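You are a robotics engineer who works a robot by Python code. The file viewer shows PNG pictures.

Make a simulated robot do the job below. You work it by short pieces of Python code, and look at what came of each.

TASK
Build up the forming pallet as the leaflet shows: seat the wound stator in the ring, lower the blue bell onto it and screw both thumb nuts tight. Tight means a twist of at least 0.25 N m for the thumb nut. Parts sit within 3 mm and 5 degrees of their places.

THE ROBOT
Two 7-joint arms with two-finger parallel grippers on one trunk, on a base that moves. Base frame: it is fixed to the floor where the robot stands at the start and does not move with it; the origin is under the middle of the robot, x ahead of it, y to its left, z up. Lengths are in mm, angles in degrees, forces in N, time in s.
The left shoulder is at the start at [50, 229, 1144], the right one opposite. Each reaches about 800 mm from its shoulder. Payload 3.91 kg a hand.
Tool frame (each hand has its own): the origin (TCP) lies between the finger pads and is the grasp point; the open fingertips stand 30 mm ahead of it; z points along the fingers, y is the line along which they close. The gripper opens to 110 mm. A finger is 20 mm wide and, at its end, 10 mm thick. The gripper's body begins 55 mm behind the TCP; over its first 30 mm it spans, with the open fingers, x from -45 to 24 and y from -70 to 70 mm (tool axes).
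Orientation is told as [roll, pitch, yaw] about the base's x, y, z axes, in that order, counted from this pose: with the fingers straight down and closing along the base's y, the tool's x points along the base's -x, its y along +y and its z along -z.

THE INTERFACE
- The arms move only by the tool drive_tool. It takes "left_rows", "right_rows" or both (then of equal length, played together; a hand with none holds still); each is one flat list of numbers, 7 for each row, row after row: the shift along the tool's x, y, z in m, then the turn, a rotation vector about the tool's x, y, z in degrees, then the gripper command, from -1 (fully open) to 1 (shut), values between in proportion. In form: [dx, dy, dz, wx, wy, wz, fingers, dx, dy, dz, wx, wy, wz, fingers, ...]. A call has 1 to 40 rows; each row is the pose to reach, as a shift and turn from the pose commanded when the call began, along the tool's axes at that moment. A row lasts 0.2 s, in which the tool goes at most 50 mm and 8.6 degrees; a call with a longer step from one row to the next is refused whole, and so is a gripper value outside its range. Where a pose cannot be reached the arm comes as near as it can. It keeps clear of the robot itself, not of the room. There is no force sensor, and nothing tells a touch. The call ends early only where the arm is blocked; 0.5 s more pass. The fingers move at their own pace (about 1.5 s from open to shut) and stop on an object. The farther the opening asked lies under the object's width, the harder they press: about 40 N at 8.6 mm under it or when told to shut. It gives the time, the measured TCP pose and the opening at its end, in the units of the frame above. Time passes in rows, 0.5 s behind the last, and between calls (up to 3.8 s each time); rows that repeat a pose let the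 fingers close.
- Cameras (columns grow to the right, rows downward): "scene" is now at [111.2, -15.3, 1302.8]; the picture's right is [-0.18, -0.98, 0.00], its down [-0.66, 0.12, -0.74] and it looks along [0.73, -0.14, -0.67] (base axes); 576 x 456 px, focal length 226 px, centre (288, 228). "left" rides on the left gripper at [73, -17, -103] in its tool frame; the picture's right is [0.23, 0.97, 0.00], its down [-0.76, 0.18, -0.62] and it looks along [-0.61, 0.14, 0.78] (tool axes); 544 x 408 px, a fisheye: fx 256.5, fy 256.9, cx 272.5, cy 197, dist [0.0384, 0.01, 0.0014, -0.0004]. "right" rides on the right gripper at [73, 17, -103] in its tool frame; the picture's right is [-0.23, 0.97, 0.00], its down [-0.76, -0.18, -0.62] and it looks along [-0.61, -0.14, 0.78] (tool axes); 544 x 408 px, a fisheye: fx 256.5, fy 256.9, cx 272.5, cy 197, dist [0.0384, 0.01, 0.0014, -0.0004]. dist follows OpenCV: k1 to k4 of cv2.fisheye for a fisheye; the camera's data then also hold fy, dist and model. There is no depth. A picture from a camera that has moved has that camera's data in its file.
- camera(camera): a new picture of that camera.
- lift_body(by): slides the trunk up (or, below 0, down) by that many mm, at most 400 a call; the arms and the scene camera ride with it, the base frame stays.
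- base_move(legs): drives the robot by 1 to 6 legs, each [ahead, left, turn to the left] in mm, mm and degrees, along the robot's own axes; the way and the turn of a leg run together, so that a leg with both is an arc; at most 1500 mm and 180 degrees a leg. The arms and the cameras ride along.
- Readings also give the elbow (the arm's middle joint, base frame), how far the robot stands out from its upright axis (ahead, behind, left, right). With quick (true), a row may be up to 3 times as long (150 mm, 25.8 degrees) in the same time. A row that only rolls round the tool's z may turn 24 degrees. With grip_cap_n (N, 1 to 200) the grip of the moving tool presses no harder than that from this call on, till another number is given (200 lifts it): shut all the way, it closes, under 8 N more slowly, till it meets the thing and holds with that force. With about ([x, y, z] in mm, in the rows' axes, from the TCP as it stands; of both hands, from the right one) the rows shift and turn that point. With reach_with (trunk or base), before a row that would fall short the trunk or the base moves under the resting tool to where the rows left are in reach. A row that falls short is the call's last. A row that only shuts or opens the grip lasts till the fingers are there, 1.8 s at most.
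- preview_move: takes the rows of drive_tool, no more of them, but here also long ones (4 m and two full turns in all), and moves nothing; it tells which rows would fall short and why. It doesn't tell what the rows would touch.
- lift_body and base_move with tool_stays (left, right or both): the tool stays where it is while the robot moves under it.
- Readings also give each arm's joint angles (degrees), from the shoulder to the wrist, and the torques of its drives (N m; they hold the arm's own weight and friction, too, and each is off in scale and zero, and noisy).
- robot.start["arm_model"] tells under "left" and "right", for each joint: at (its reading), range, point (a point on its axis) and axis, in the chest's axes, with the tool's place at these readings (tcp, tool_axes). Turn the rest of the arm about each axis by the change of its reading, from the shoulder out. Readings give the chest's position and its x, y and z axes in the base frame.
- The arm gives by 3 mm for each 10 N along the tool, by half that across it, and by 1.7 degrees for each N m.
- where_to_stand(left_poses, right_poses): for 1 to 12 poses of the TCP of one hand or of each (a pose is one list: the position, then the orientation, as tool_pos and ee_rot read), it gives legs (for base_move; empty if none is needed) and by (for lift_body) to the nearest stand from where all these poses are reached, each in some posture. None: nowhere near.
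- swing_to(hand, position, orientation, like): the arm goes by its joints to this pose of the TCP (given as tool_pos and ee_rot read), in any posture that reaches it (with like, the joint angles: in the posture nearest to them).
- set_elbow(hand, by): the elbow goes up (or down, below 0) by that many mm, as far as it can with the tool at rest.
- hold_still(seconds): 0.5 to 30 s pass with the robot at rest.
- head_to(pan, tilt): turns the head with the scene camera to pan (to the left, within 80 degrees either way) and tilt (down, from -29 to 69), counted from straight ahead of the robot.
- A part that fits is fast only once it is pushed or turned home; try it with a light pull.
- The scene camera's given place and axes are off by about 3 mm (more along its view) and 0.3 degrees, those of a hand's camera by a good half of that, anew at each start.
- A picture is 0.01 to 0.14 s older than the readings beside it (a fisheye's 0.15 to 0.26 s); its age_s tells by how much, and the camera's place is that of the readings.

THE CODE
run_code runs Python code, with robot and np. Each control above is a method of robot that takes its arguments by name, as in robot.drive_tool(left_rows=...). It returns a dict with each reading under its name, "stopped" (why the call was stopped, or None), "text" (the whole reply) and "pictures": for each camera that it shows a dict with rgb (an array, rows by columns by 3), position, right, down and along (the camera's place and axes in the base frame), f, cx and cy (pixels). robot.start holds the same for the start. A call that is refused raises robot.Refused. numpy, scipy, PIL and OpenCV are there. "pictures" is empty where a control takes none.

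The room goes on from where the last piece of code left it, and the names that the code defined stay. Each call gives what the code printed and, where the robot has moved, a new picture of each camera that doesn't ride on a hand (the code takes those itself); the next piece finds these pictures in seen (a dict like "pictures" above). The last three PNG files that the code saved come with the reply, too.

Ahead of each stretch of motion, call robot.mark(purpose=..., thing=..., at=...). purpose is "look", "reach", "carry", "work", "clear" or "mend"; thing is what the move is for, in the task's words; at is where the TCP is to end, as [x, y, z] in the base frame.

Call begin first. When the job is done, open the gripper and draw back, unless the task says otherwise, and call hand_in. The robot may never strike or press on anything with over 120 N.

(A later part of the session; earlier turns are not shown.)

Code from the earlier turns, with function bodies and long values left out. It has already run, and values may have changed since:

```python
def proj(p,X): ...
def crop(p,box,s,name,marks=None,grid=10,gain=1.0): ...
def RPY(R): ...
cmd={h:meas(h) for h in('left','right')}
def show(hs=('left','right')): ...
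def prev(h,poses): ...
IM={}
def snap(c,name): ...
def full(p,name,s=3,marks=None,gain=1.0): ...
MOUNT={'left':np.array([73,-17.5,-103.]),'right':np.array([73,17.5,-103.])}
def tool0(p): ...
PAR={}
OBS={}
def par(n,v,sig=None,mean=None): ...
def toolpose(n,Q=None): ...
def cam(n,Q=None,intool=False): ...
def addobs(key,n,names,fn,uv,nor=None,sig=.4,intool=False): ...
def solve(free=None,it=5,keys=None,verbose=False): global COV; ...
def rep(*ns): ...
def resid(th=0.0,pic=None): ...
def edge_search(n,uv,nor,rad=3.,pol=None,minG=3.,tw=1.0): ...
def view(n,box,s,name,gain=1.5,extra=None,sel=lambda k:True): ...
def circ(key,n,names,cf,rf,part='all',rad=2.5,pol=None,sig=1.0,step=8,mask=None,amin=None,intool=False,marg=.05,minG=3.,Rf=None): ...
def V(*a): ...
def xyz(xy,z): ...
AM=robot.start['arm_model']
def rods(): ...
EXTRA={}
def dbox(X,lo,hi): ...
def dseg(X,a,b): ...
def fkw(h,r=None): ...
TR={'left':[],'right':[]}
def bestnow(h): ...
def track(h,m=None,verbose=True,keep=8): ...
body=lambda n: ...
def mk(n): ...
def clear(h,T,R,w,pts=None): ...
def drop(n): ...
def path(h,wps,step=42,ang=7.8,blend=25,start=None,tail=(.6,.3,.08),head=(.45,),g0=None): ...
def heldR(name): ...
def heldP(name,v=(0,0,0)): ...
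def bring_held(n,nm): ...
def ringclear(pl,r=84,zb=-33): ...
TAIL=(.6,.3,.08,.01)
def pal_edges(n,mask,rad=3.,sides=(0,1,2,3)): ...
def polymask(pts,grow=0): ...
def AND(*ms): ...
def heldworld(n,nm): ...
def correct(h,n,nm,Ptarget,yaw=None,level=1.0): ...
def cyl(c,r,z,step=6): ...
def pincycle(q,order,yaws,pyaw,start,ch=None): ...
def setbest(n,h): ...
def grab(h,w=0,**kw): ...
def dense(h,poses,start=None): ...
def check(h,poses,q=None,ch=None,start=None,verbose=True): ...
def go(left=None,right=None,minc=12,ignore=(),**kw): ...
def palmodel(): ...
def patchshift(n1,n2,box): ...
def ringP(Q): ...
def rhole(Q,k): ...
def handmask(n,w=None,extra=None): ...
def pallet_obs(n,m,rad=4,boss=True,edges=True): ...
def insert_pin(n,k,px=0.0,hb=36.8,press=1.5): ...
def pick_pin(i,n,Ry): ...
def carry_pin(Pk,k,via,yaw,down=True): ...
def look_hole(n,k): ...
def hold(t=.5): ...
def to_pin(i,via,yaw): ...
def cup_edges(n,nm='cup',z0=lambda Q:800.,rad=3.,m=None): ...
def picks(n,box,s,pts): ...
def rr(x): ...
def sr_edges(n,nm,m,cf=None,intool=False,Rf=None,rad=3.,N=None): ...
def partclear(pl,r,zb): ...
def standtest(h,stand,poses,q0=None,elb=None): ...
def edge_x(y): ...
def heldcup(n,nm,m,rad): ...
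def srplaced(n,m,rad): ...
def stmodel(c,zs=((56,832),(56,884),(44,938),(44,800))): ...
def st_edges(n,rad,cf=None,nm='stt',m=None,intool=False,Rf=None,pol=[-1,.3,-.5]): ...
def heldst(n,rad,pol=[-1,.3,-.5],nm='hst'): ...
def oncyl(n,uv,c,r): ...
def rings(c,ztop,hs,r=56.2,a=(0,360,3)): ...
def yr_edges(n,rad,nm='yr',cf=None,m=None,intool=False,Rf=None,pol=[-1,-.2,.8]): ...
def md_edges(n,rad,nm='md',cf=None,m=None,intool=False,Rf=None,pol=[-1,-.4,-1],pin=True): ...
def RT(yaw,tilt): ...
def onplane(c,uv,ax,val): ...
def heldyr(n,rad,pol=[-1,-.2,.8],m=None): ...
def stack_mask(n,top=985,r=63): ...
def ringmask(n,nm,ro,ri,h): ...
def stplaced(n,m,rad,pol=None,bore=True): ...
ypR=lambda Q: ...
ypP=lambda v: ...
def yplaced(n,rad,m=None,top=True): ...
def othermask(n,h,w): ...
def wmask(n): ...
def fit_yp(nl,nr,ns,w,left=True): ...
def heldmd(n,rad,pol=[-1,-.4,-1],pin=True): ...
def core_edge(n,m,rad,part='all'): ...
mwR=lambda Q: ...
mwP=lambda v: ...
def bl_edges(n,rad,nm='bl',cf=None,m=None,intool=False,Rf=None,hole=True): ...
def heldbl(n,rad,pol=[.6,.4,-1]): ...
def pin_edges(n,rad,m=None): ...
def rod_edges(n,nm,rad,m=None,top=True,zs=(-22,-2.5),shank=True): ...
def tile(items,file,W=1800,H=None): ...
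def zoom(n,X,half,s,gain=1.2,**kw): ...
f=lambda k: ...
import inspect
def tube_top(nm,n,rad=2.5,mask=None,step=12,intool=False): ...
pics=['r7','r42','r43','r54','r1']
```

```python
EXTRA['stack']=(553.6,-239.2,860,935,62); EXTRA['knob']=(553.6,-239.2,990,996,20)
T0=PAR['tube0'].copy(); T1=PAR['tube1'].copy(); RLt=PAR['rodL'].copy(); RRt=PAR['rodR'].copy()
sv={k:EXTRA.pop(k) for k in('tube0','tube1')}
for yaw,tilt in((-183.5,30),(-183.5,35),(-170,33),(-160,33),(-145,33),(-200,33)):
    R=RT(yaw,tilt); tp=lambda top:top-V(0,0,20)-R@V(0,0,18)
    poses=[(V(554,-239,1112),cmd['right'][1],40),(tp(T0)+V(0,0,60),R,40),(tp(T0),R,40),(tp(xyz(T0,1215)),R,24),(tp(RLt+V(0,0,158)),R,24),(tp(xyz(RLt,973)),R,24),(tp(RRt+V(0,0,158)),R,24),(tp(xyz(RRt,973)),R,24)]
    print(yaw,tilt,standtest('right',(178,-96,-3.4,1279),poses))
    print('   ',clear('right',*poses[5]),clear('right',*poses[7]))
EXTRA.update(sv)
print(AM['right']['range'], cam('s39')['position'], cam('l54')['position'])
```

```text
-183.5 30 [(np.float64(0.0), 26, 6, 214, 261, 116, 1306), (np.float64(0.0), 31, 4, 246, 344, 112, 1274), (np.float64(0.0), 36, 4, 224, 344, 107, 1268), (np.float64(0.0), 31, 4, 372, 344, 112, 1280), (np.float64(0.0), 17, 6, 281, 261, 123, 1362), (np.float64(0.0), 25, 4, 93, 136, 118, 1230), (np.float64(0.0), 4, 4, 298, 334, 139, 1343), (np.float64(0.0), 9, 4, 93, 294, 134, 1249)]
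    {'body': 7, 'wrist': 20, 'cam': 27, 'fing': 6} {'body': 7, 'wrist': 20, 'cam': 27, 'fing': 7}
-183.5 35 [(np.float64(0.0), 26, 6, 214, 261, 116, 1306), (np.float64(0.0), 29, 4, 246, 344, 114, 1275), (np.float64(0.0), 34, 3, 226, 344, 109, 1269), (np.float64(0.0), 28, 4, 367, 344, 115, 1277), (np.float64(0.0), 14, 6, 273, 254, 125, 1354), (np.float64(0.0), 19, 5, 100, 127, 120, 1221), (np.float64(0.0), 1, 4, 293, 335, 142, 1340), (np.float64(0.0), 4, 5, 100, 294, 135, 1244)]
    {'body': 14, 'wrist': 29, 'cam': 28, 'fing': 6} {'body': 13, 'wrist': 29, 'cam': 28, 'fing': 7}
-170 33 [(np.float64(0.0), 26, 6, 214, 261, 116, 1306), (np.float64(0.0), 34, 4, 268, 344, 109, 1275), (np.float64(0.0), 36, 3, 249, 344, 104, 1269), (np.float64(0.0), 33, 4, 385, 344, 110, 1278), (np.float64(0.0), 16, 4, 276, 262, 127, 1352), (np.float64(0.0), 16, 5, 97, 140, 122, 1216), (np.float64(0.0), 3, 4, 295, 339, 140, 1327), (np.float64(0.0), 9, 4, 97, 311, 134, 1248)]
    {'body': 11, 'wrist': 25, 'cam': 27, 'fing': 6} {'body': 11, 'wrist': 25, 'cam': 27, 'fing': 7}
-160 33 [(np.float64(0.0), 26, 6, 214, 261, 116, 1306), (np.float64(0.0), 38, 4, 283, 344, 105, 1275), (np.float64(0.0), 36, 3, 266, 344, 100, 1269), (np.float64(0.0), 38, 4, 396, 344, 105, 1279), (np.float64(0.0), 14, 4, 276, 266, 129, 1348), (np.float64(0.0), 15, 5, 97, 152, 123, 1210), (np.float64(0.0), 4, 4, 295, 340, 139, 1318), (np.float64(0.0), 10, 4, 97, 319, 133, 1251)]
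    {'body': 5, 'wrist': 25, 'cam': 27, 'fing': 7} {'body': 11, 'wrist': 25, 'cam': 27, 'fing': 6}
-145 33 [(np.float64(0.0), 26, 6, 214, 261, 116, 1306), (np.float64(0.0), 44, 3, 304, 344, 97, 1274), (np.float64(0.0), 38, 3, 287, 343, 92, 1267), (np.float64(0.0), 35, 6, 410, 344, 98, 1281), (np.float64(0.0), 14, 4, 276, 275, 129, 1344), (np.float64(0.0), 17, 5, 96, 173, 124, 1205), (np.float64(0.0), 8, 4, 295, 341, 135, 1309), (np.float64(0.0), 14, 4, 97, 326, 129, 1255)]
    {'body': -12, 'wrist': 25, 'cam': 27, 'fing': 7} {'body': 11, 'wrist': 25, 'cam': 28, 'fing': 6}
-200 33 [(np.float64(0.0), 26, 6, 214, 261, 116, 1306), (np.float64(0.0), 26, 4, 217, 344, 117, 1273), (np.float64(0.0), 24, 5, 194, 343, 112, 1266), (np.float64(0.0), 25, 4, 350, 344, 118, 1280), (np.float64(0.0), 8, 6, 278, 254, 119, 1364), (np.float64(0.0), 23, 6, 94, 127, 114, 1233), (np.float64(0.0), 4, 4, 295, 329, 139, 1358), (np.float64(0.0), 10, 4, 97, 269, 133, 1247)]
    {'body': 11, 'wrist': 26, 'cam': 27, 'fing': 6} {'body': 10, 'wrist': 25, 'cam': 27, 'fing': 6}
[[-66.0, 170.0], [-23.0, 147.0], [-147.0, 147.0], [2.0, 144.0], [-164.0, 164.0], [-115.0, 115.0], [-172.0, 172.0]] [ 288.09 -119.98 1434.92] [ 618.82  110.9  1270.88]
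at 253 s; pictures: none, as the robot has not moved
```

```python
EXTRA.pop('stack'); EXTRA.pop('knob')
SA=V(553.6,-239.2,0)
_p=[cyl(SA,56,z,8) for z in np.arange(836,992,10).tolist()+[991]]+[cyl(SA,r,991,12) for r in(48,40,32,24)]+[cyl(SA,15,z,20) for z in(1001,1011)]+[cyl(SA,6,1011,60)]
CLOUD={'stack':np.vstack(_p)}
def obst():
    pts=[];rs=[]
    for b in rods():
        for z in np.arange(0,227,5).tolist()+[226]: pts.append(b+V(0,0,z)); rs.append(5.5)
    for (x,y,z0,z1,r) in EXTRA.values():
        for z in np.arange(z0,z1+1,5): pts.append(V(x,y,z)); rs.append(r)
    X=np.array(pts); rs=np.array(rs,float)
    for c in CLOUD.values(): X=np.vstack([X,c]); rs=np.r_[rs,np.full(len(c),5.)]
    return X,rs
def clear(h,T,R,w,pts=None):
    X,rs=obst(); Xt=(X-T)@R; c=MOUNT[h]
    d={'body':np.minimum(dbox(Xt,[-26,-72,-125],[25,72,-54]),dbox(Xt,[-46,-34,-135],[0,34,-54]))-rs,'wrist':dseg(Xt,V(0,0,-120),V(0,0,-200))-46-rs,'cam':dseg(Xt,c+V(7,0,-10),V(35,c[1]*.5,-140))-24-rs,
       'fing':np.minimum(np.minimum(dbox(Xt,[-10.5,w/2,-55],[10.5,w/2+17,3]),dbox(Xt,[-10.5,-w/2-17,-55],[10.5,-w/2,3])),np.minimum(dbox(Xt,[-10.5,w/2,0],[10.5,w/2+10,30]),dbox(Xt,[-10.5,-w/2-10,0],[10.5,-w/2,30])))-rs}
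    if pts is not None: d['fore']=dseg(X,pts[3],pts[5])-33-rs; d['upper']=dseg(X,pts[1],pts[3])-55-rs
    return {k:round(float(v.min())) for k,v in d.items()}
sv={k:EXTRA.pop(k) for k in('tube0','tube1')}
fmt=lambda o:[(a[1],a[2],a[3]) if a[0]<1 else 'ERR' for a in o]
print('left rod')
for yaw,tilt in((-183.5,33),(-195,33),(-205,33),(-215,33),(-230,33)):
    R=RT(yaw,tilt); tp=lambda top:top-V(0,0,18)-R@V(0,0,19)
    poses=[(V(554,-239,1112),cmd['right'][1],40),(tp(T0)+V(0,0,60),R,40),(tp(T0),R,40),(tp(xyz(T0,1215)),R,24),(tp(RLt+V(0,0,158)),R,24),(tp(xyz(RLt,973)),R,33)]
    print(yaw,tilt,fmt(standtest('right',(178,-96,-3.4,1279),poses)),clear('right',*poses[5]))
print('right rod')
for yaw,tilt in((-160,33),(-145,33),(-130,33),(-115,33),(-100,33)):
    R=RT(yaw,tilt); tp=lambda top:top-V(0,0,18)-R@V(0,0,19)
    poses=[(V(554,-239,1112),cmd['right'][1],40),(tp(T1)+V(0,0,60),R,40),(tp(T1),R,40),(tp(xyz(T1,1215)),R,24),(tp(RRt+V(0,0,158)),R,24),(tp(xyz(RRt,973)),R,33)]
    print(yaw,tilt,fmt(standtest('right',(178,-96,-3.4,1279),poses)),clear('right',*poses[5]))
EXTRA.update(sv)
crop(IM['s39'],(260,170,380,300),8,'a.png',gain=1.4)
```

```text
left rod
-183.5 33 [(26, 6, 218), (29, 4, 248), (34, 4, 227), (29, 4, 374), (15, 6, 282), (22, 5, 101)] {'body': 12, 'wrist': 27, 'cam': 33, 'fing': 7}
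-195 33 [(26, 6, 218), (26, 4, 229), (28, 5, 205), (26, 4, 361), (10, 6, 283), (24, 6, 99)] {'body': 13, 'wrist': 27, 'cam': 33, 'fing': 8}
-205 33 [(26, 6, 218), (25, 4, 211), (23, 5, 186), (24, 4, 349), (6, 6, 284), (21, 6, 97)] {'body': 13, 'wrist': 27, 'cam': 33, 'fing': 10}
-215 33 [(26, 6, 218), (24, 4, 195), (21, 5, 168), (24, 4, 339), (2, 6, 285), (19, 6, 93)] {'body': 13, 'wrist': 27, 'cam': 33, 'fing': 10}
-230 33 [(26, 6, 218), (25, 4, 173), (22, 5, 142), (17, 6, 325), (0, 6, 291), (17, 6, 89)] {'body': 14, 'wrist': 28, 'cam': 33, 'fing': 10}
right rod
-160 33 [(26, 6, 218), (42, 3, 332), (35, 3, 315), (37, 6, 432), (4, 4, 301), (10, 4, 101)] {'body': 13, 'wrist': 27, 'cam': 34, 'fing': 9}
-145 33 [(26, 6, 218), (43, 3, 353), (37, 3, 337), (31, 6, 441), (8, 4, 301), (14, 4, 101)] {'body': 13, 'wrist': 27, 'cam': 34, 'fing': 9}
-130 33 [(26, 6, 218), (46, 3, 370), (41, 3, 354), (24, 6, 443), (14, 4, 301), (18, 4, 101)] {'body': 13, 'wrist': 27, 'cam': 34, 'fing': 11}
-115 33 [(26, 6, 218), (43, 6, 376), (45, 3, 358), (16, 6, 437), (20, 4, 301), (24, 4, 101)] {'body': 13, 'wrist': 27, 'cam': 34, 'fing': 11}
-100 33 [(26, 6, 218), (32, 6, 371), (38, 6, 350), (7, 6, 424), (26, 4, 301), (30, 4, 101)] {'body': 13, 'wrist': 27, 'cam': 34, 'fing': 11}
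at 253 s; pictures: a.png
```

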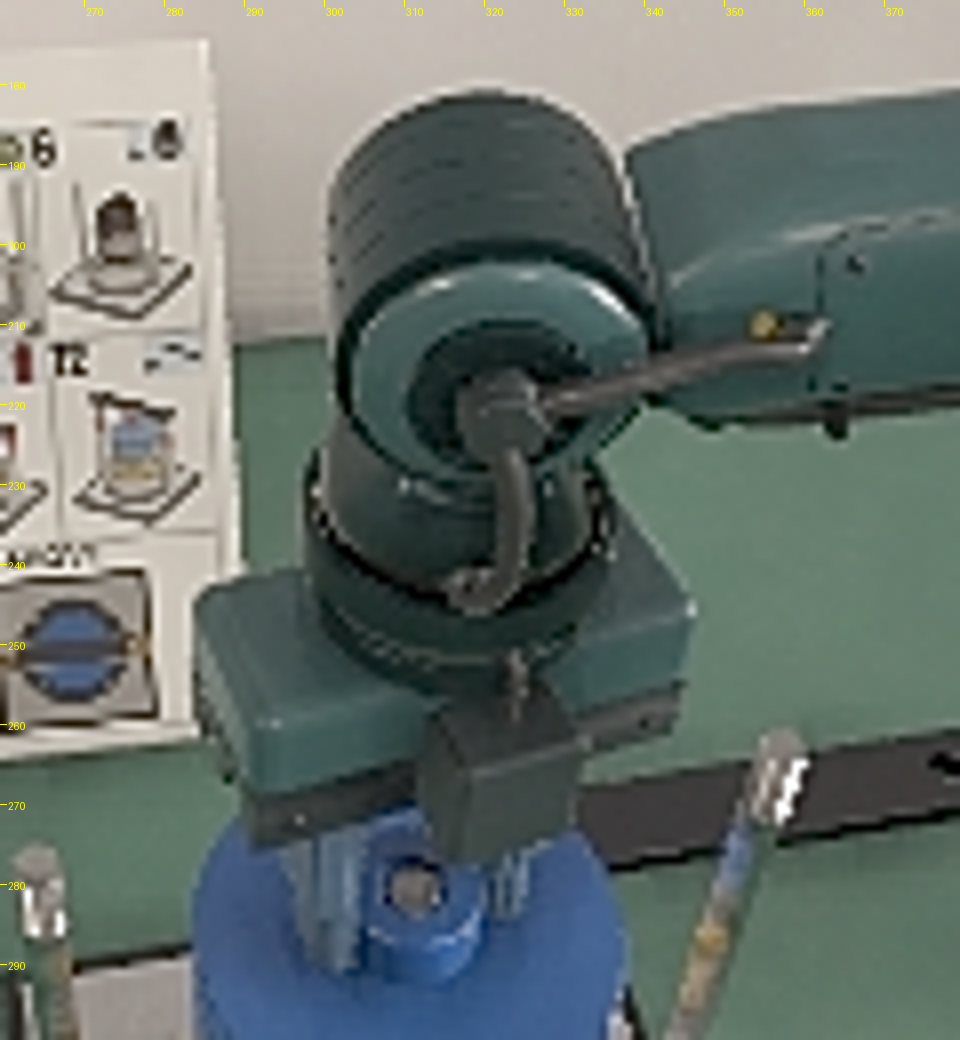

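```python
RA=RT(-185,33)
def tubeT(top,R,below=18,zt=19): return top-V(0,0,below)-R@V(0,0,zt)
G0=tubeT(T0,RA); PG=G0-RA@V(0,0,45)
p0,Rb=cmd['right']
robot.mark(purpose='clear',thing='blue bell',at=[554,-239,1100])
a=p0+V(0,0,8.3)
rel=[(p0+V(0,0,7),Rb,26),(a,Rb,26),(a,Rb,52)]
pl=path('right',[(xyz(a,1075),Rb,52),(V(553,-270,1108),Rb,50),(V(545,-400,1108),RT(-180,15),44),(PG+V(-8,20,30),RA,40),(PG,RA,40)],start=(a,Rb),g0=52,tail=TAIL)
print(check('right',pl,start=(a,Rb))[1], PG,G0)
go(right=rel,ignore=('fing',))
show(['right'])
robot.mark(purpose='reach',thing='steel tube',at=[float(v) for v in G0])
go(right=pl,ignore=('fing',)) if min(clear('right',T,R,w)['fing'] for T,R,w in dense('right',pl)[4:])>=4 else print('fing',[clear('right',T,R,w)['fing'] for T,R,w in dense('right',pl)])
show(['right']); snap('right','r60'); snap('left','l55'); snap('scene','s40')
full(IM['r60'],'a.png',3,gain=1.2); full(IM['l55'],'b.png',3,gain=1.2)
```

```text
right 14 rows; err 0.0 q [  84.   99. -109.  118. -121.   38.   35.] margins [ 73.  46.  38.  12.  43.  27. 102.] elbow [ 164. -638. 1275.] {'body': 45, 'wrist': 96, 'cam': 126, 'fing': 6, 'fore': 154, 'upper': 238}
{'body': 45, 'wrist': 96, 'cam': 126, 'fing': 6, 'fore': 154, 'upper': 238} [ 535.86 -582.2   996.55] [ 560.27 -584.34  958.81]
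right 3 rows; err 0.0 q [ 88.  38. -99. 116. -96.  81.  70.] margins [ 82.  61.  48.  28.  68.  34. 102.] elbow [ 458. -520. 1266.] {'body': 36, 'wrist': 85, 'cam': 117, 'fing': -5, 'fore': 145, 'upper': 234}
t 253.8 stopped None base [178.0, -95.9, -3.4] chest z 1277.6
  right [ 553.6 -238.1 1031. ] [-0.1, 0.4, -174.9] w 52.5 | meas-cmd [-0.52  1.23  2.7 ] [ 0.13 -0.39  0.1 ]
    q [88.2, 37.8, -99.2, 115.8, -96.1, 81.3, 70.2] tq [12.39, -0.54, 5.39, 1.17, -0.02, 0.15, -0.06] elb [456.3, -521.6, 1270.2]
t 253.8 stopped None base [178.0, -95.9, -3.4] chest z 1277.6
  right [ 553.6 -238.1 1031. ] [-0.1, 0.4, -174.9] w 52.5 | meas-cmd [-0.52  1.23  2.7 ] [ 0.13 -0.39  0.1 ]
    q [88.2, 37.8, -99.2, 115.8, -96.1, 81.3, 70.2] tq [12.39, -0.54, 5.39, 1.17, -0.02, 0.15, -0.06] elb [456.3, -521.6, 1270.2]
right 14 rows; err 0.0 q [  84.   99. -109.  118. -121.   38.   35.] margins [ 73.  46.  38.  12.  43.  27. 102.] elbow [ 164. -637. 1274.] {'body': 45, 'wrist': 96, 'cam': 126, 'fing': 6, 'fore': 154, 'upper': 238}
t 256.8 stopped None base [178.0, -96.0, -3.4] chest z 1278.1
  right [ 538.3 -580.5  998.4] [-0.1, 33.4, 175.2] w 40.8 | meas-cmd [2.44 1.7  1.85] [ 0.05 -0.41  0.25]
    q [83.4, 98.7, -108.8, 117.4, -121.0, 37.4, 34.5] tq [4.01, 0.56, 5.23, 1.51, -0.29, -0.41, -0.06] elb [163.7, -641.0, 1276.3]
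t 256.8 stopped None base [178.0, -96.0, -3.4] chest z 1278.1
  right [ 538.3 -580.5  998.4] [-0.1, 33.4, 175.2] w 40.8 | meas-cmd [2.44 1.7  1.85] [ 0.05 -0.41  0.25]
    q [83.4, 98.7, -108.8, 117.4, -121.0, 37.4, 34.5] tq [4.01, 0.56, 5.23, 1.51, -0.29, -0.41, -0.06] elb [163.7, -641.0, 1276.3]
at 257 s; pictures: scene, a.png, b.png
```

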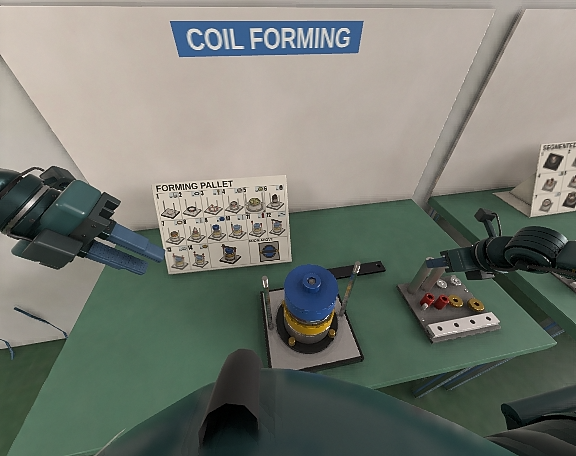

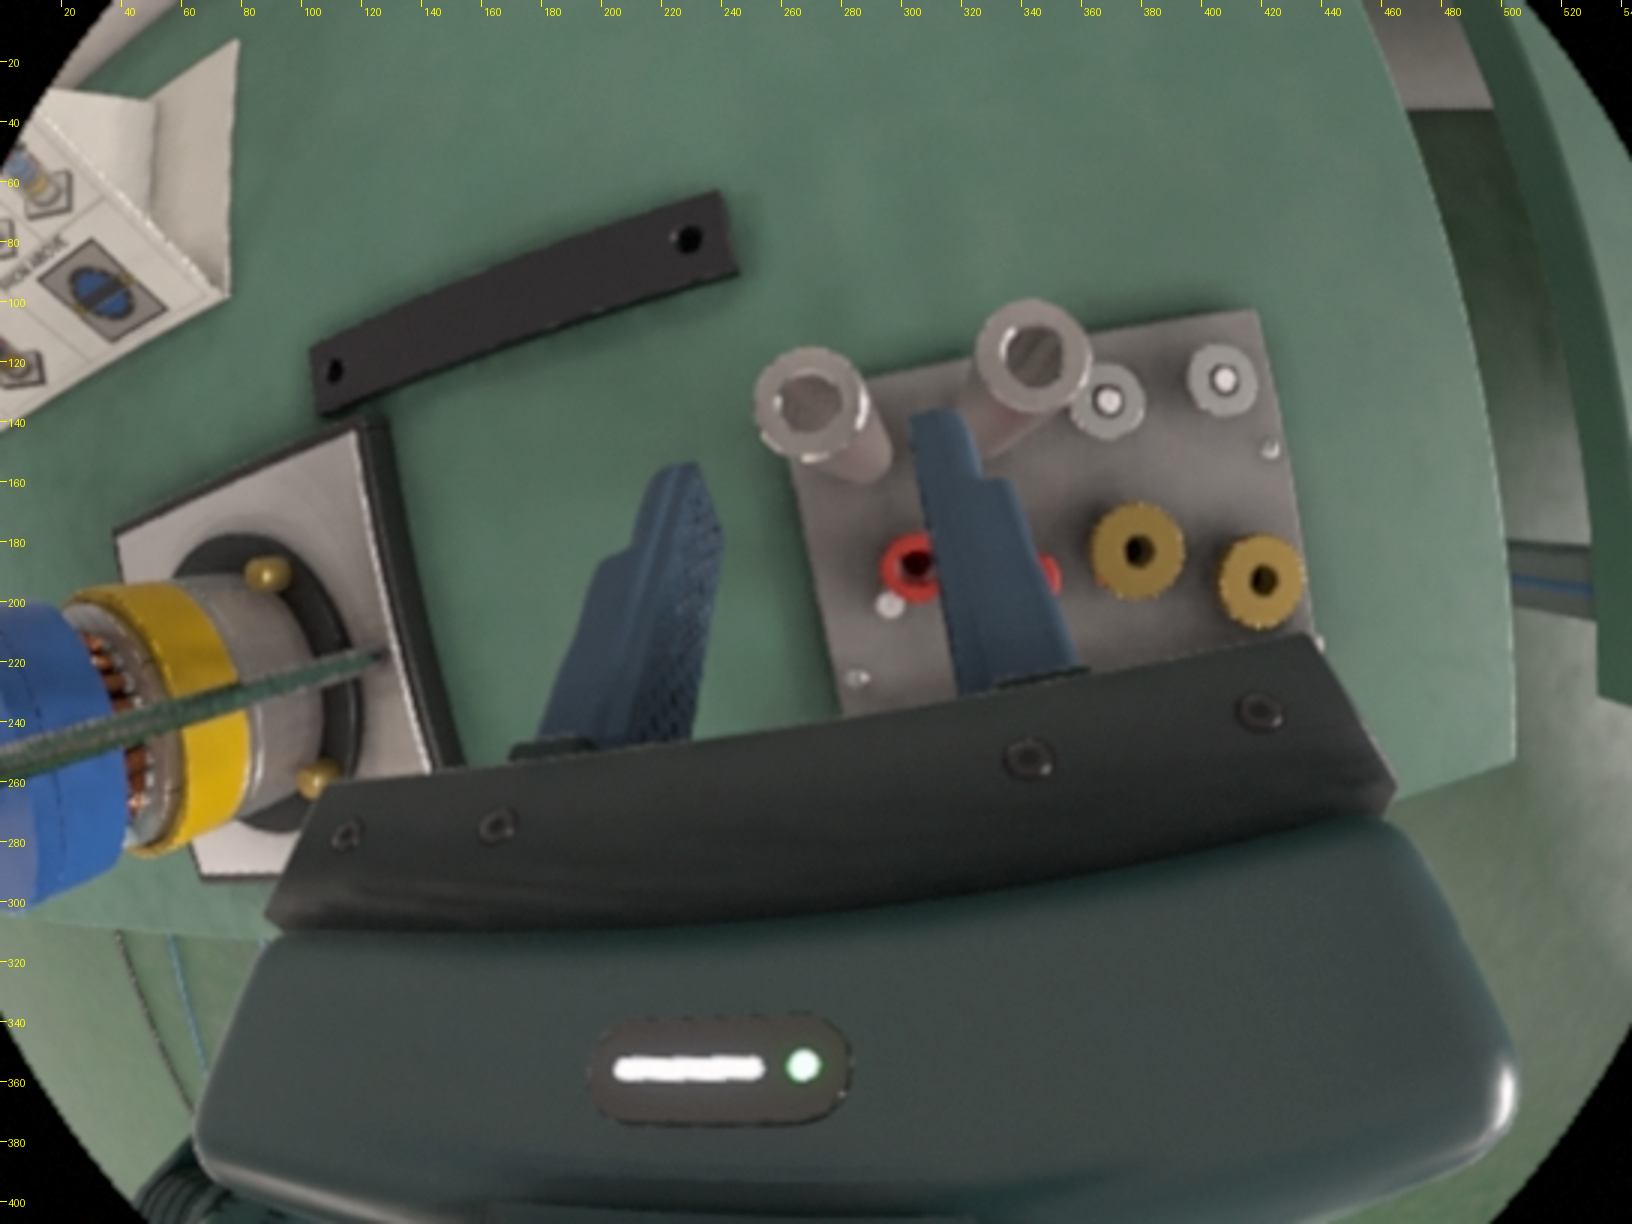

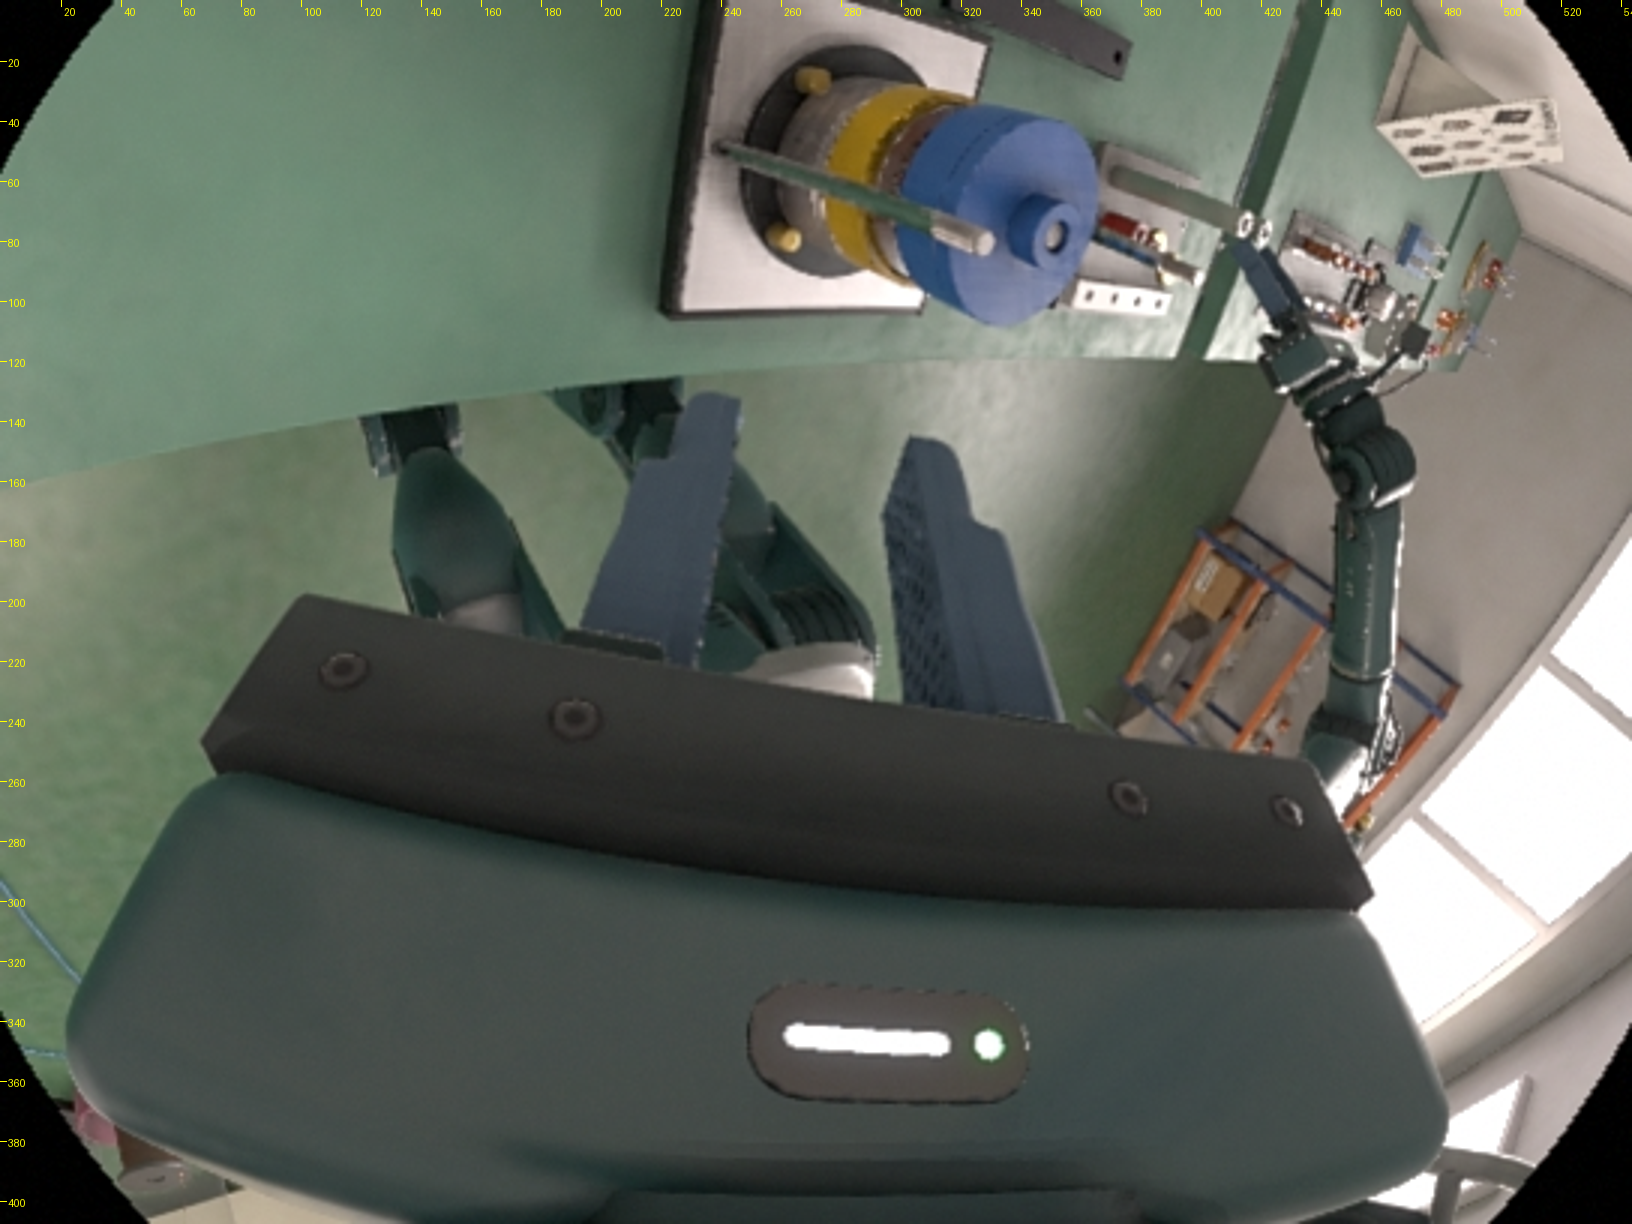

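```python
TR['right']=[]; track('right')
n='r60'; m=handmask(n)
for rad in(3,2):
    for k in('tube0','tube1'): tube_top(k,n,rad,m,step=8)
    solve(['tube0','tube1','tbd']+['n_'+x for x in pics+[n]])
rep('tube0','tube1','tbd','n_r60'); resid(0,n)
T,R=toolpose(n); print('tube in tool',R.T@(PAR['tube0']-T), 'tool',T,RPY(R), 'cmd',cmd['right'][0],RPY(cmd['right'][1]))
zoom(n,(PAR['tube0']+PAR['tube1'])/2,70,10).save('a.png')
```

```text
track right [ 2.34  0.81  0.72  0.07 -0.39  0.37] resid [0. 0. 0.] [-0.  0.  0.]
tube0 [ 570.76 -585.36  960.76] +- [0.17 0.17 0.3 ]
tube1 [ 567.57 -635.11  961.1 ] +- [0.18 0.23 0.33]
tbd [12.51  6.41] +- [0.06 0.08]
n_r60 [-0.77 -0.17  0.04 -0.01  0.02 -0.01] +- [0.19 0.2  0.36 0.08 0.08 0.08]
(('tube0', 'o'), 'r60') rms 0.33 med -0.20 n 41
(('tube0', 'i'), 'r60') rms 0.65 med 0.02 n 30
(('tube1', 'o'), 'r60') rms 0.35 med 0.01 n 45
(('tube1', 'i'), 'r60') rms 0.60 med -0.23 n 30
tube in tool [ 7.66  1.21 49.13] tool [ 537.55 -581.49  997.57] [ -0.11  33.38 175.27] cmd [ 538.2  -581.39  997.27] [ -0.12  33.39 175.3 ]
at 257 s; pictures: a.png
```

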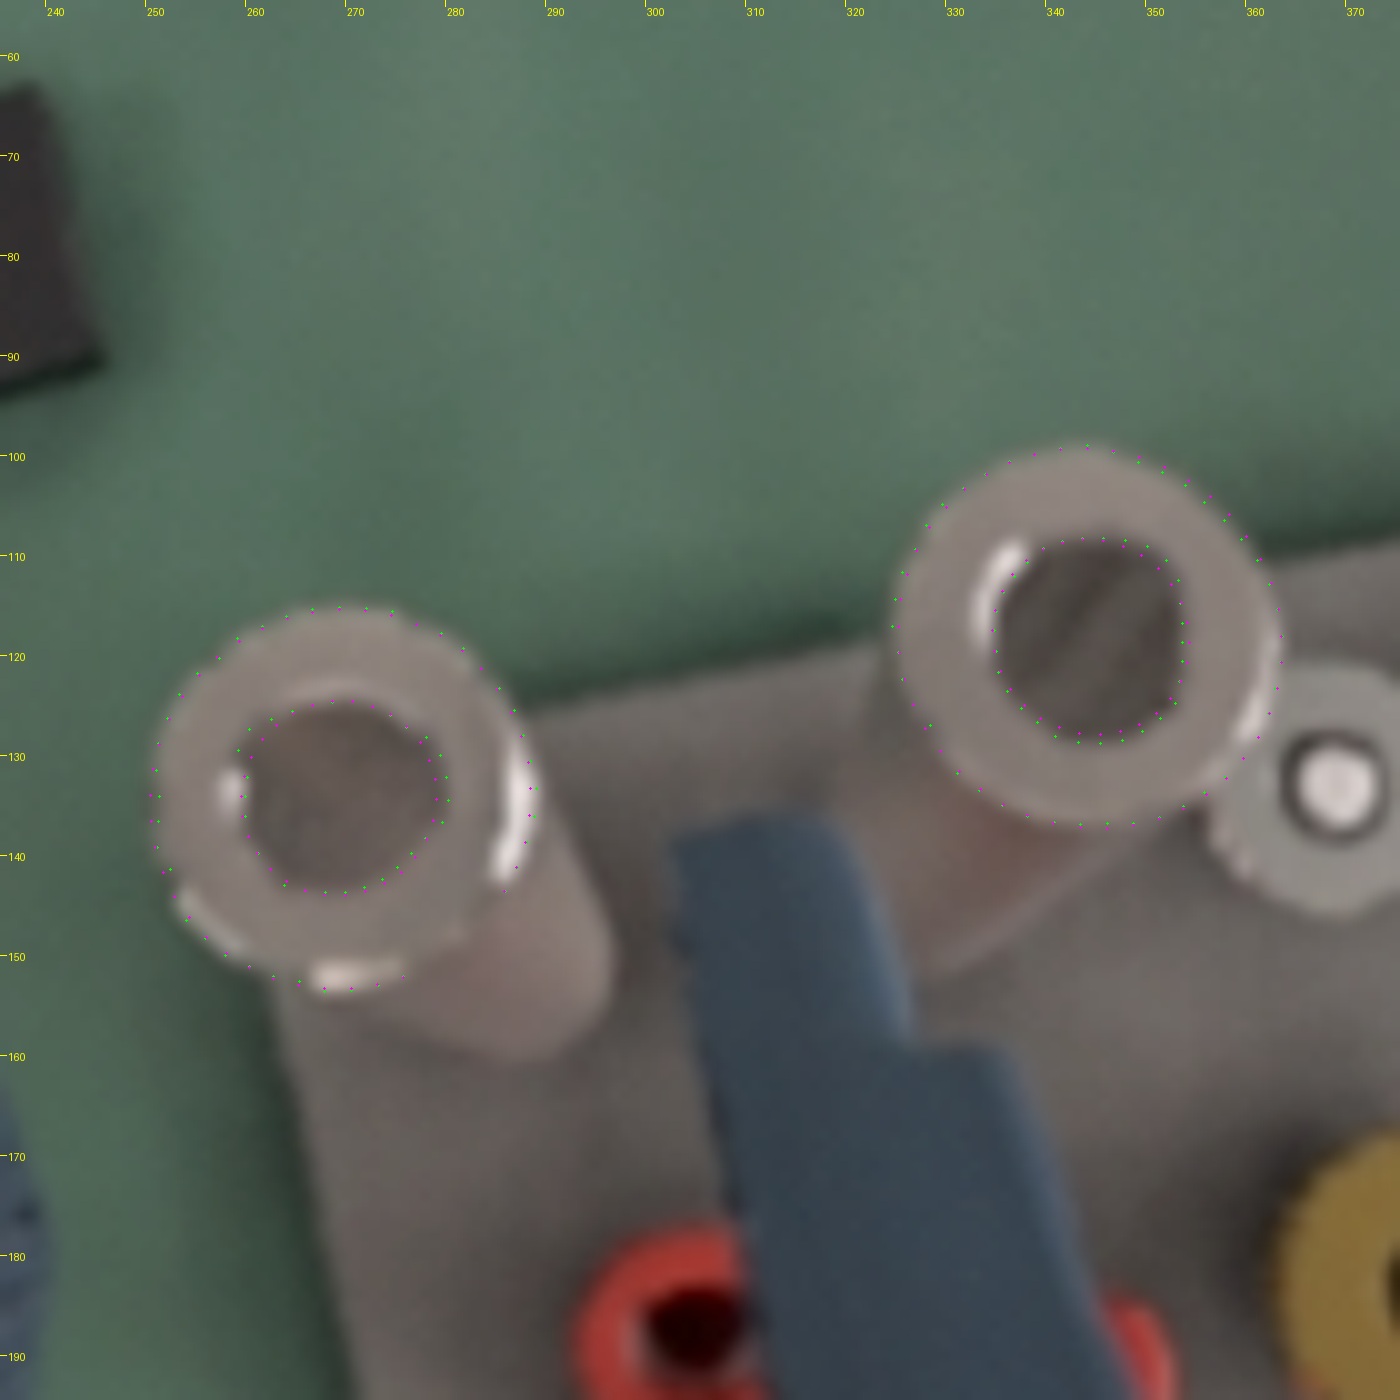

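```python
T0=PAR['tube0'].copy(); T1=PAR['tube1'].copy(); EXTRA.pop('tube0'); EXTRA['tube1']=(T1[0],T1[1],812,950,12.5)
off=cmd['right'][0]-toolpose('r60')[0]
G0=tubeT(T0,RA)+off
robot.mark(purpose='reach',thing='steel tube',at=[float(v) for v in G0])
go(right=path('right',[(G0,RA,34,22)],tail=TAIL),minc=8)
n='r61'; snap('right',n); m=handmask(n)
for rad in(3,2):
    tube_top('tube0',n,rad,m,step=8); solve(['n_'+n])
T,R=toolpose(n); x=R.T@(PAR['tube0']-T); print('tube in tool',x); rep('n_'+n); resid(0,n)
if abs(x[1])<1.2 and abs(x[0]-9.8)<2:
    print(grab('right',12)); show(['right']); snap('right','r62')
    tile([zoom(k,PAR['tube0'],70,6) for k in('r61','r62')],'a.png')
else: zoom(n,PAR['tube0'],70,6).save('a.png')
```

```text
right 6 rows; err 0.0 q [  81.   91. -113.  110. -126.   32.   41.] margins [ 87.  50.  34.  28.  38.  78. 131.] elbow [ 206. -641. 1268.] {'body': 57, 'wrist': 86, 'cam': 117, 'fing': 8, 'fore': 166, 'upper': 345}
t 258.4 stopped None base [178.0, -96.0, -3.4] chest z 1278.1
  right [ 560.2 -585.6  958.2] [-0.1, 32.7, 175.0] w 34.0 | meas-cmd [-0.9  -1.24 -0.19] [0.11 0.29 0.05]
    q [80.3, 91.1, -111.9, 110.1, -125.6, 32.0, 40.8] tq [5.91, 1.84, 5.52, 1.86, -0.27, -0.35, -0.04] elb [207.1, -643.7, 1269.3]
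tube in tool [10.7  -0.61  3.9 ]
n_r61 [-0.46 -0.21 -0.22 -0.    0.   -0.  ] +- [0.12 0.14 0.37 0.08 0.08 0.08]
(('tube0', 'o'), 'r61') rms 0.41 med -0.23 n 27
(('tube0', 'i'), 'r61') rms 1.25 med -1.13 n 22
t 259.2 stopped None base [178.0, -96.0, -3.4] chest z 1278.1
  right [ 560.1 -585.5  958.3] [-0.3, 33.0, 174.9] w 24.9 | meas-cmd [-1.   -1.14 -0.09] [ 0.25 -0.02  0.06]
    q [80.3, 91.1, -111.9, 110.1, -125.6, 32.0, 40.8] tq [6.02, 1.5, 5.49, 1.32, -0.34, -0.23, -0.03] elb [207.1, -643.7, 1269.3]
24.9
t 259.2 stopped None base [178.0, -96.0, -3.4] chest z 1278.1
  right [ 560.1 -585.5  958.3] [-0.3, 33.0, 174.9] w 24.9 | meas-cmd [-1.   -1.14 -0.09] [ 0.25 -0.02  0.06]
    q [80.3, 91.1, -111.9, 110.1, -125.6, 32.0, 40.8] tq [6.02, 1.5, 5.49, 1.32, -0.34, -0.23, -0.03] elb [207.1, -643.7, 1269.3]
at 259 s; pictures: scene, a.png
```

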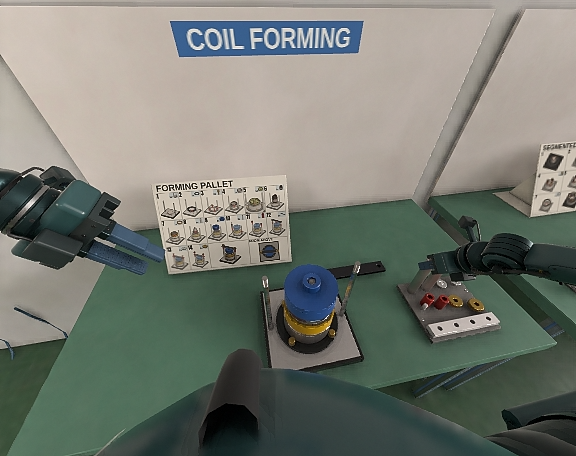

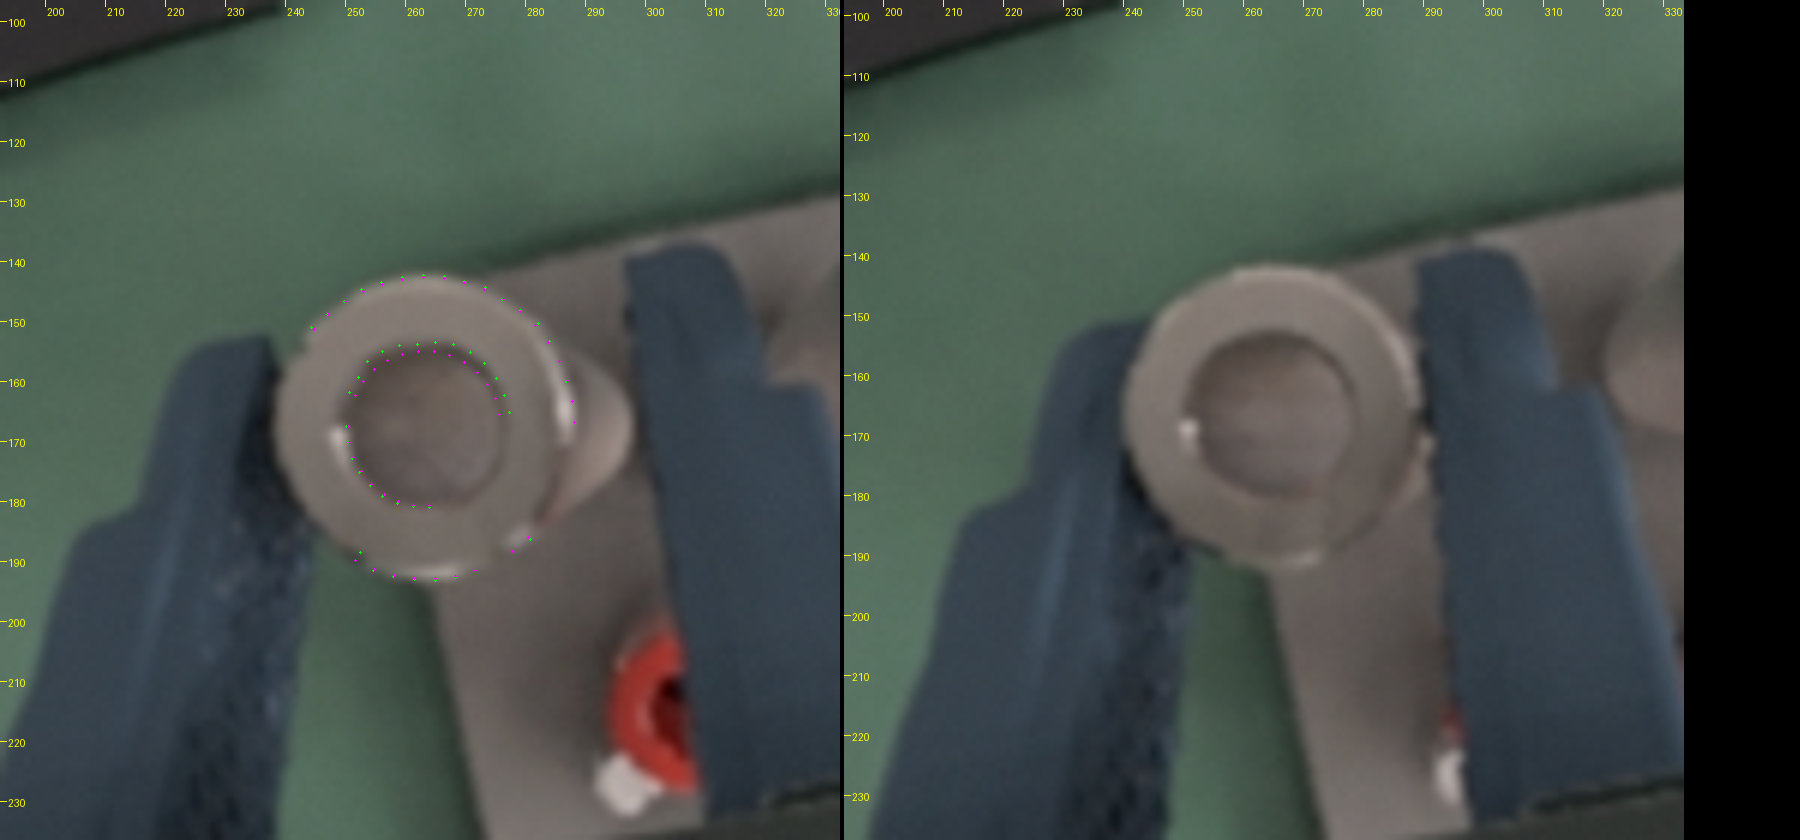

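```python
def heldclear(pl,top_tool,L,r,h='right'):
    X,rs=obst(); out=[]
    for T,R,_ in dense(h,pl):
        P=T+R@top_tool; dr=np.linalg.norm(X[:,:2]-P[:2],axis=1)-r; dz=np.maximum(P[2]-L-X[:,2],X[:,2]-P[2])
        out.append(np.min(np.where((dr>0)&(dz>0),np.hypot(dr,dz),np.maximum(dr,dz))-rs))
    return np.round(out).astype(int)
tt=V(11,0,3.7)
H0=xyz(RLt,1054.4+8+150)-RA@tt+off
c0=cmd['right'][0]
pl=path('right',[(c0+V(0,0,12),RA,12,16),(c0+V(0,0,62),RA,12,32),(V(595,-480,1130),RA,12),(V(625,-340,1190),RA,12),(V(595,-210,1226),RA,12),(H0+V(4,-8,10),RA,12),(H0,RA,12,15)],tail=TAIL,blend=30)
check('right',pl); print(heldclear(pl,tt,150,12.5)); prev('right',pl); print(H0)
```

```text
right 20 rows; err 0.0 q [ 108.   18.  -86.  124. -102.   98.  106.] margins [61. 41. 36. 16. 39. 17. 66.] elbow [ 493. -425. 1373.] {'body': 63, 'wrist': 91, 'cam': 124, 'fing': 20, 'fore': 172, 'upper': 270}
[ 25  25  25  25  26  27  28  29  35  41  47  53  59  64  70  76  82  87  93  99 105 111 118 125 132 135 130 124 118 113 107 102  97  93  88  84  81  77  75
  73  71  70  69  68  67  68  68  66  65  64  63  64  65  64  63  62  62  62  62  63  65  67  64  56  49  42  35  29  23  18  16  12   9   8   8]
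every row is in reach
[ 548.43 -137.19 1209.2 ]
at 259 s; pictures: scene
```

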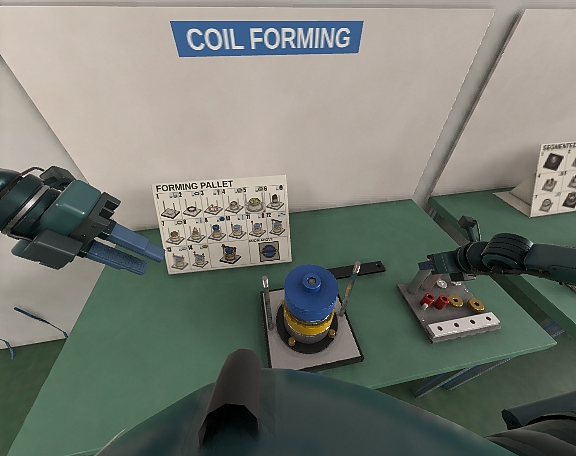

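```python
robot.mark(purpose='carry',thing='steel tube',at=[548,-137,971])
go(right=pl)
snap('right','r63'); snap('left','l56'); snap('scene','s41'); show()
tile([zoom('s41',RLt+V(0,0,40),50,8),zoom('l56',RLt+V(0,0,60),80,5),view('r63',(180,100,360,280),4,None)],'a.png')
full(IM['r63'],'b.png',3,gain=1.2)
```

```text
right 20 rows; err 0.0 q [ 108.   18.  -86.  124. -102.   98.  106.] margins [61. 41. 36. 16. 39. 17. 66.] elbow [ 493. -425. 1373.] {'body': 63, 'wrist': 91, 'cam': 124, 'fing': 20, 'fore': 172, 'upper': 270}
t 263.5 stopped None base [178.0, -96.0, -3.4] chest z 1280.2
  right [ 549.6 -138.1 1209.3] [-0.2, 32.7, 175.0] w 24.8 | meas-cmd [ 1.17 -0.91  0.1 ] [0.19 0.28 0.11]
    q [109.4, 18.4, -87.6, 124.0, -101.4, 96.2, 106.1] tq [11.85, 1.06, 6.17, -1.17, -1.14, 0.32, -0.07] elb [492.7, -429.8, 1380.6]
t 263.5 stopped None base [178.0, -96.0, -3.4] chest z 1280.2
  left [ 545.6   41.8 1189.7] [35.1, 3.1, 176.1] w 31.3 | meas-cmd [-0.55  0.72  0.68] [-0.04 -0.07  0.08]
    q [102.3, 69.3, -90.0, 125.8, -61.9, 66.1, 52.8] tq [7.94, -1.09, 6.69, -1.87, 0.29, -0.49, 0.1] elb [384.1, 401.0, 1302.4]
  right [ 549.6 -138.1 1209.3] [-0.2, 32.7, 175.0] w 24.8 | meas-cmd [ 1.17 -0.91  0.1 ] [0.19 0.28 0.11]
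    q [109.4, 18.4, -87.6, 124.0, -101.4, 96.2, 106.1] tq [11.85, 1.06, 6.17, -1.17, -1.14, 0.32, -0.07] elb [492.7, -429.8, 1380.6]
at 264 s; pictures: scene, a.png, b.png
```

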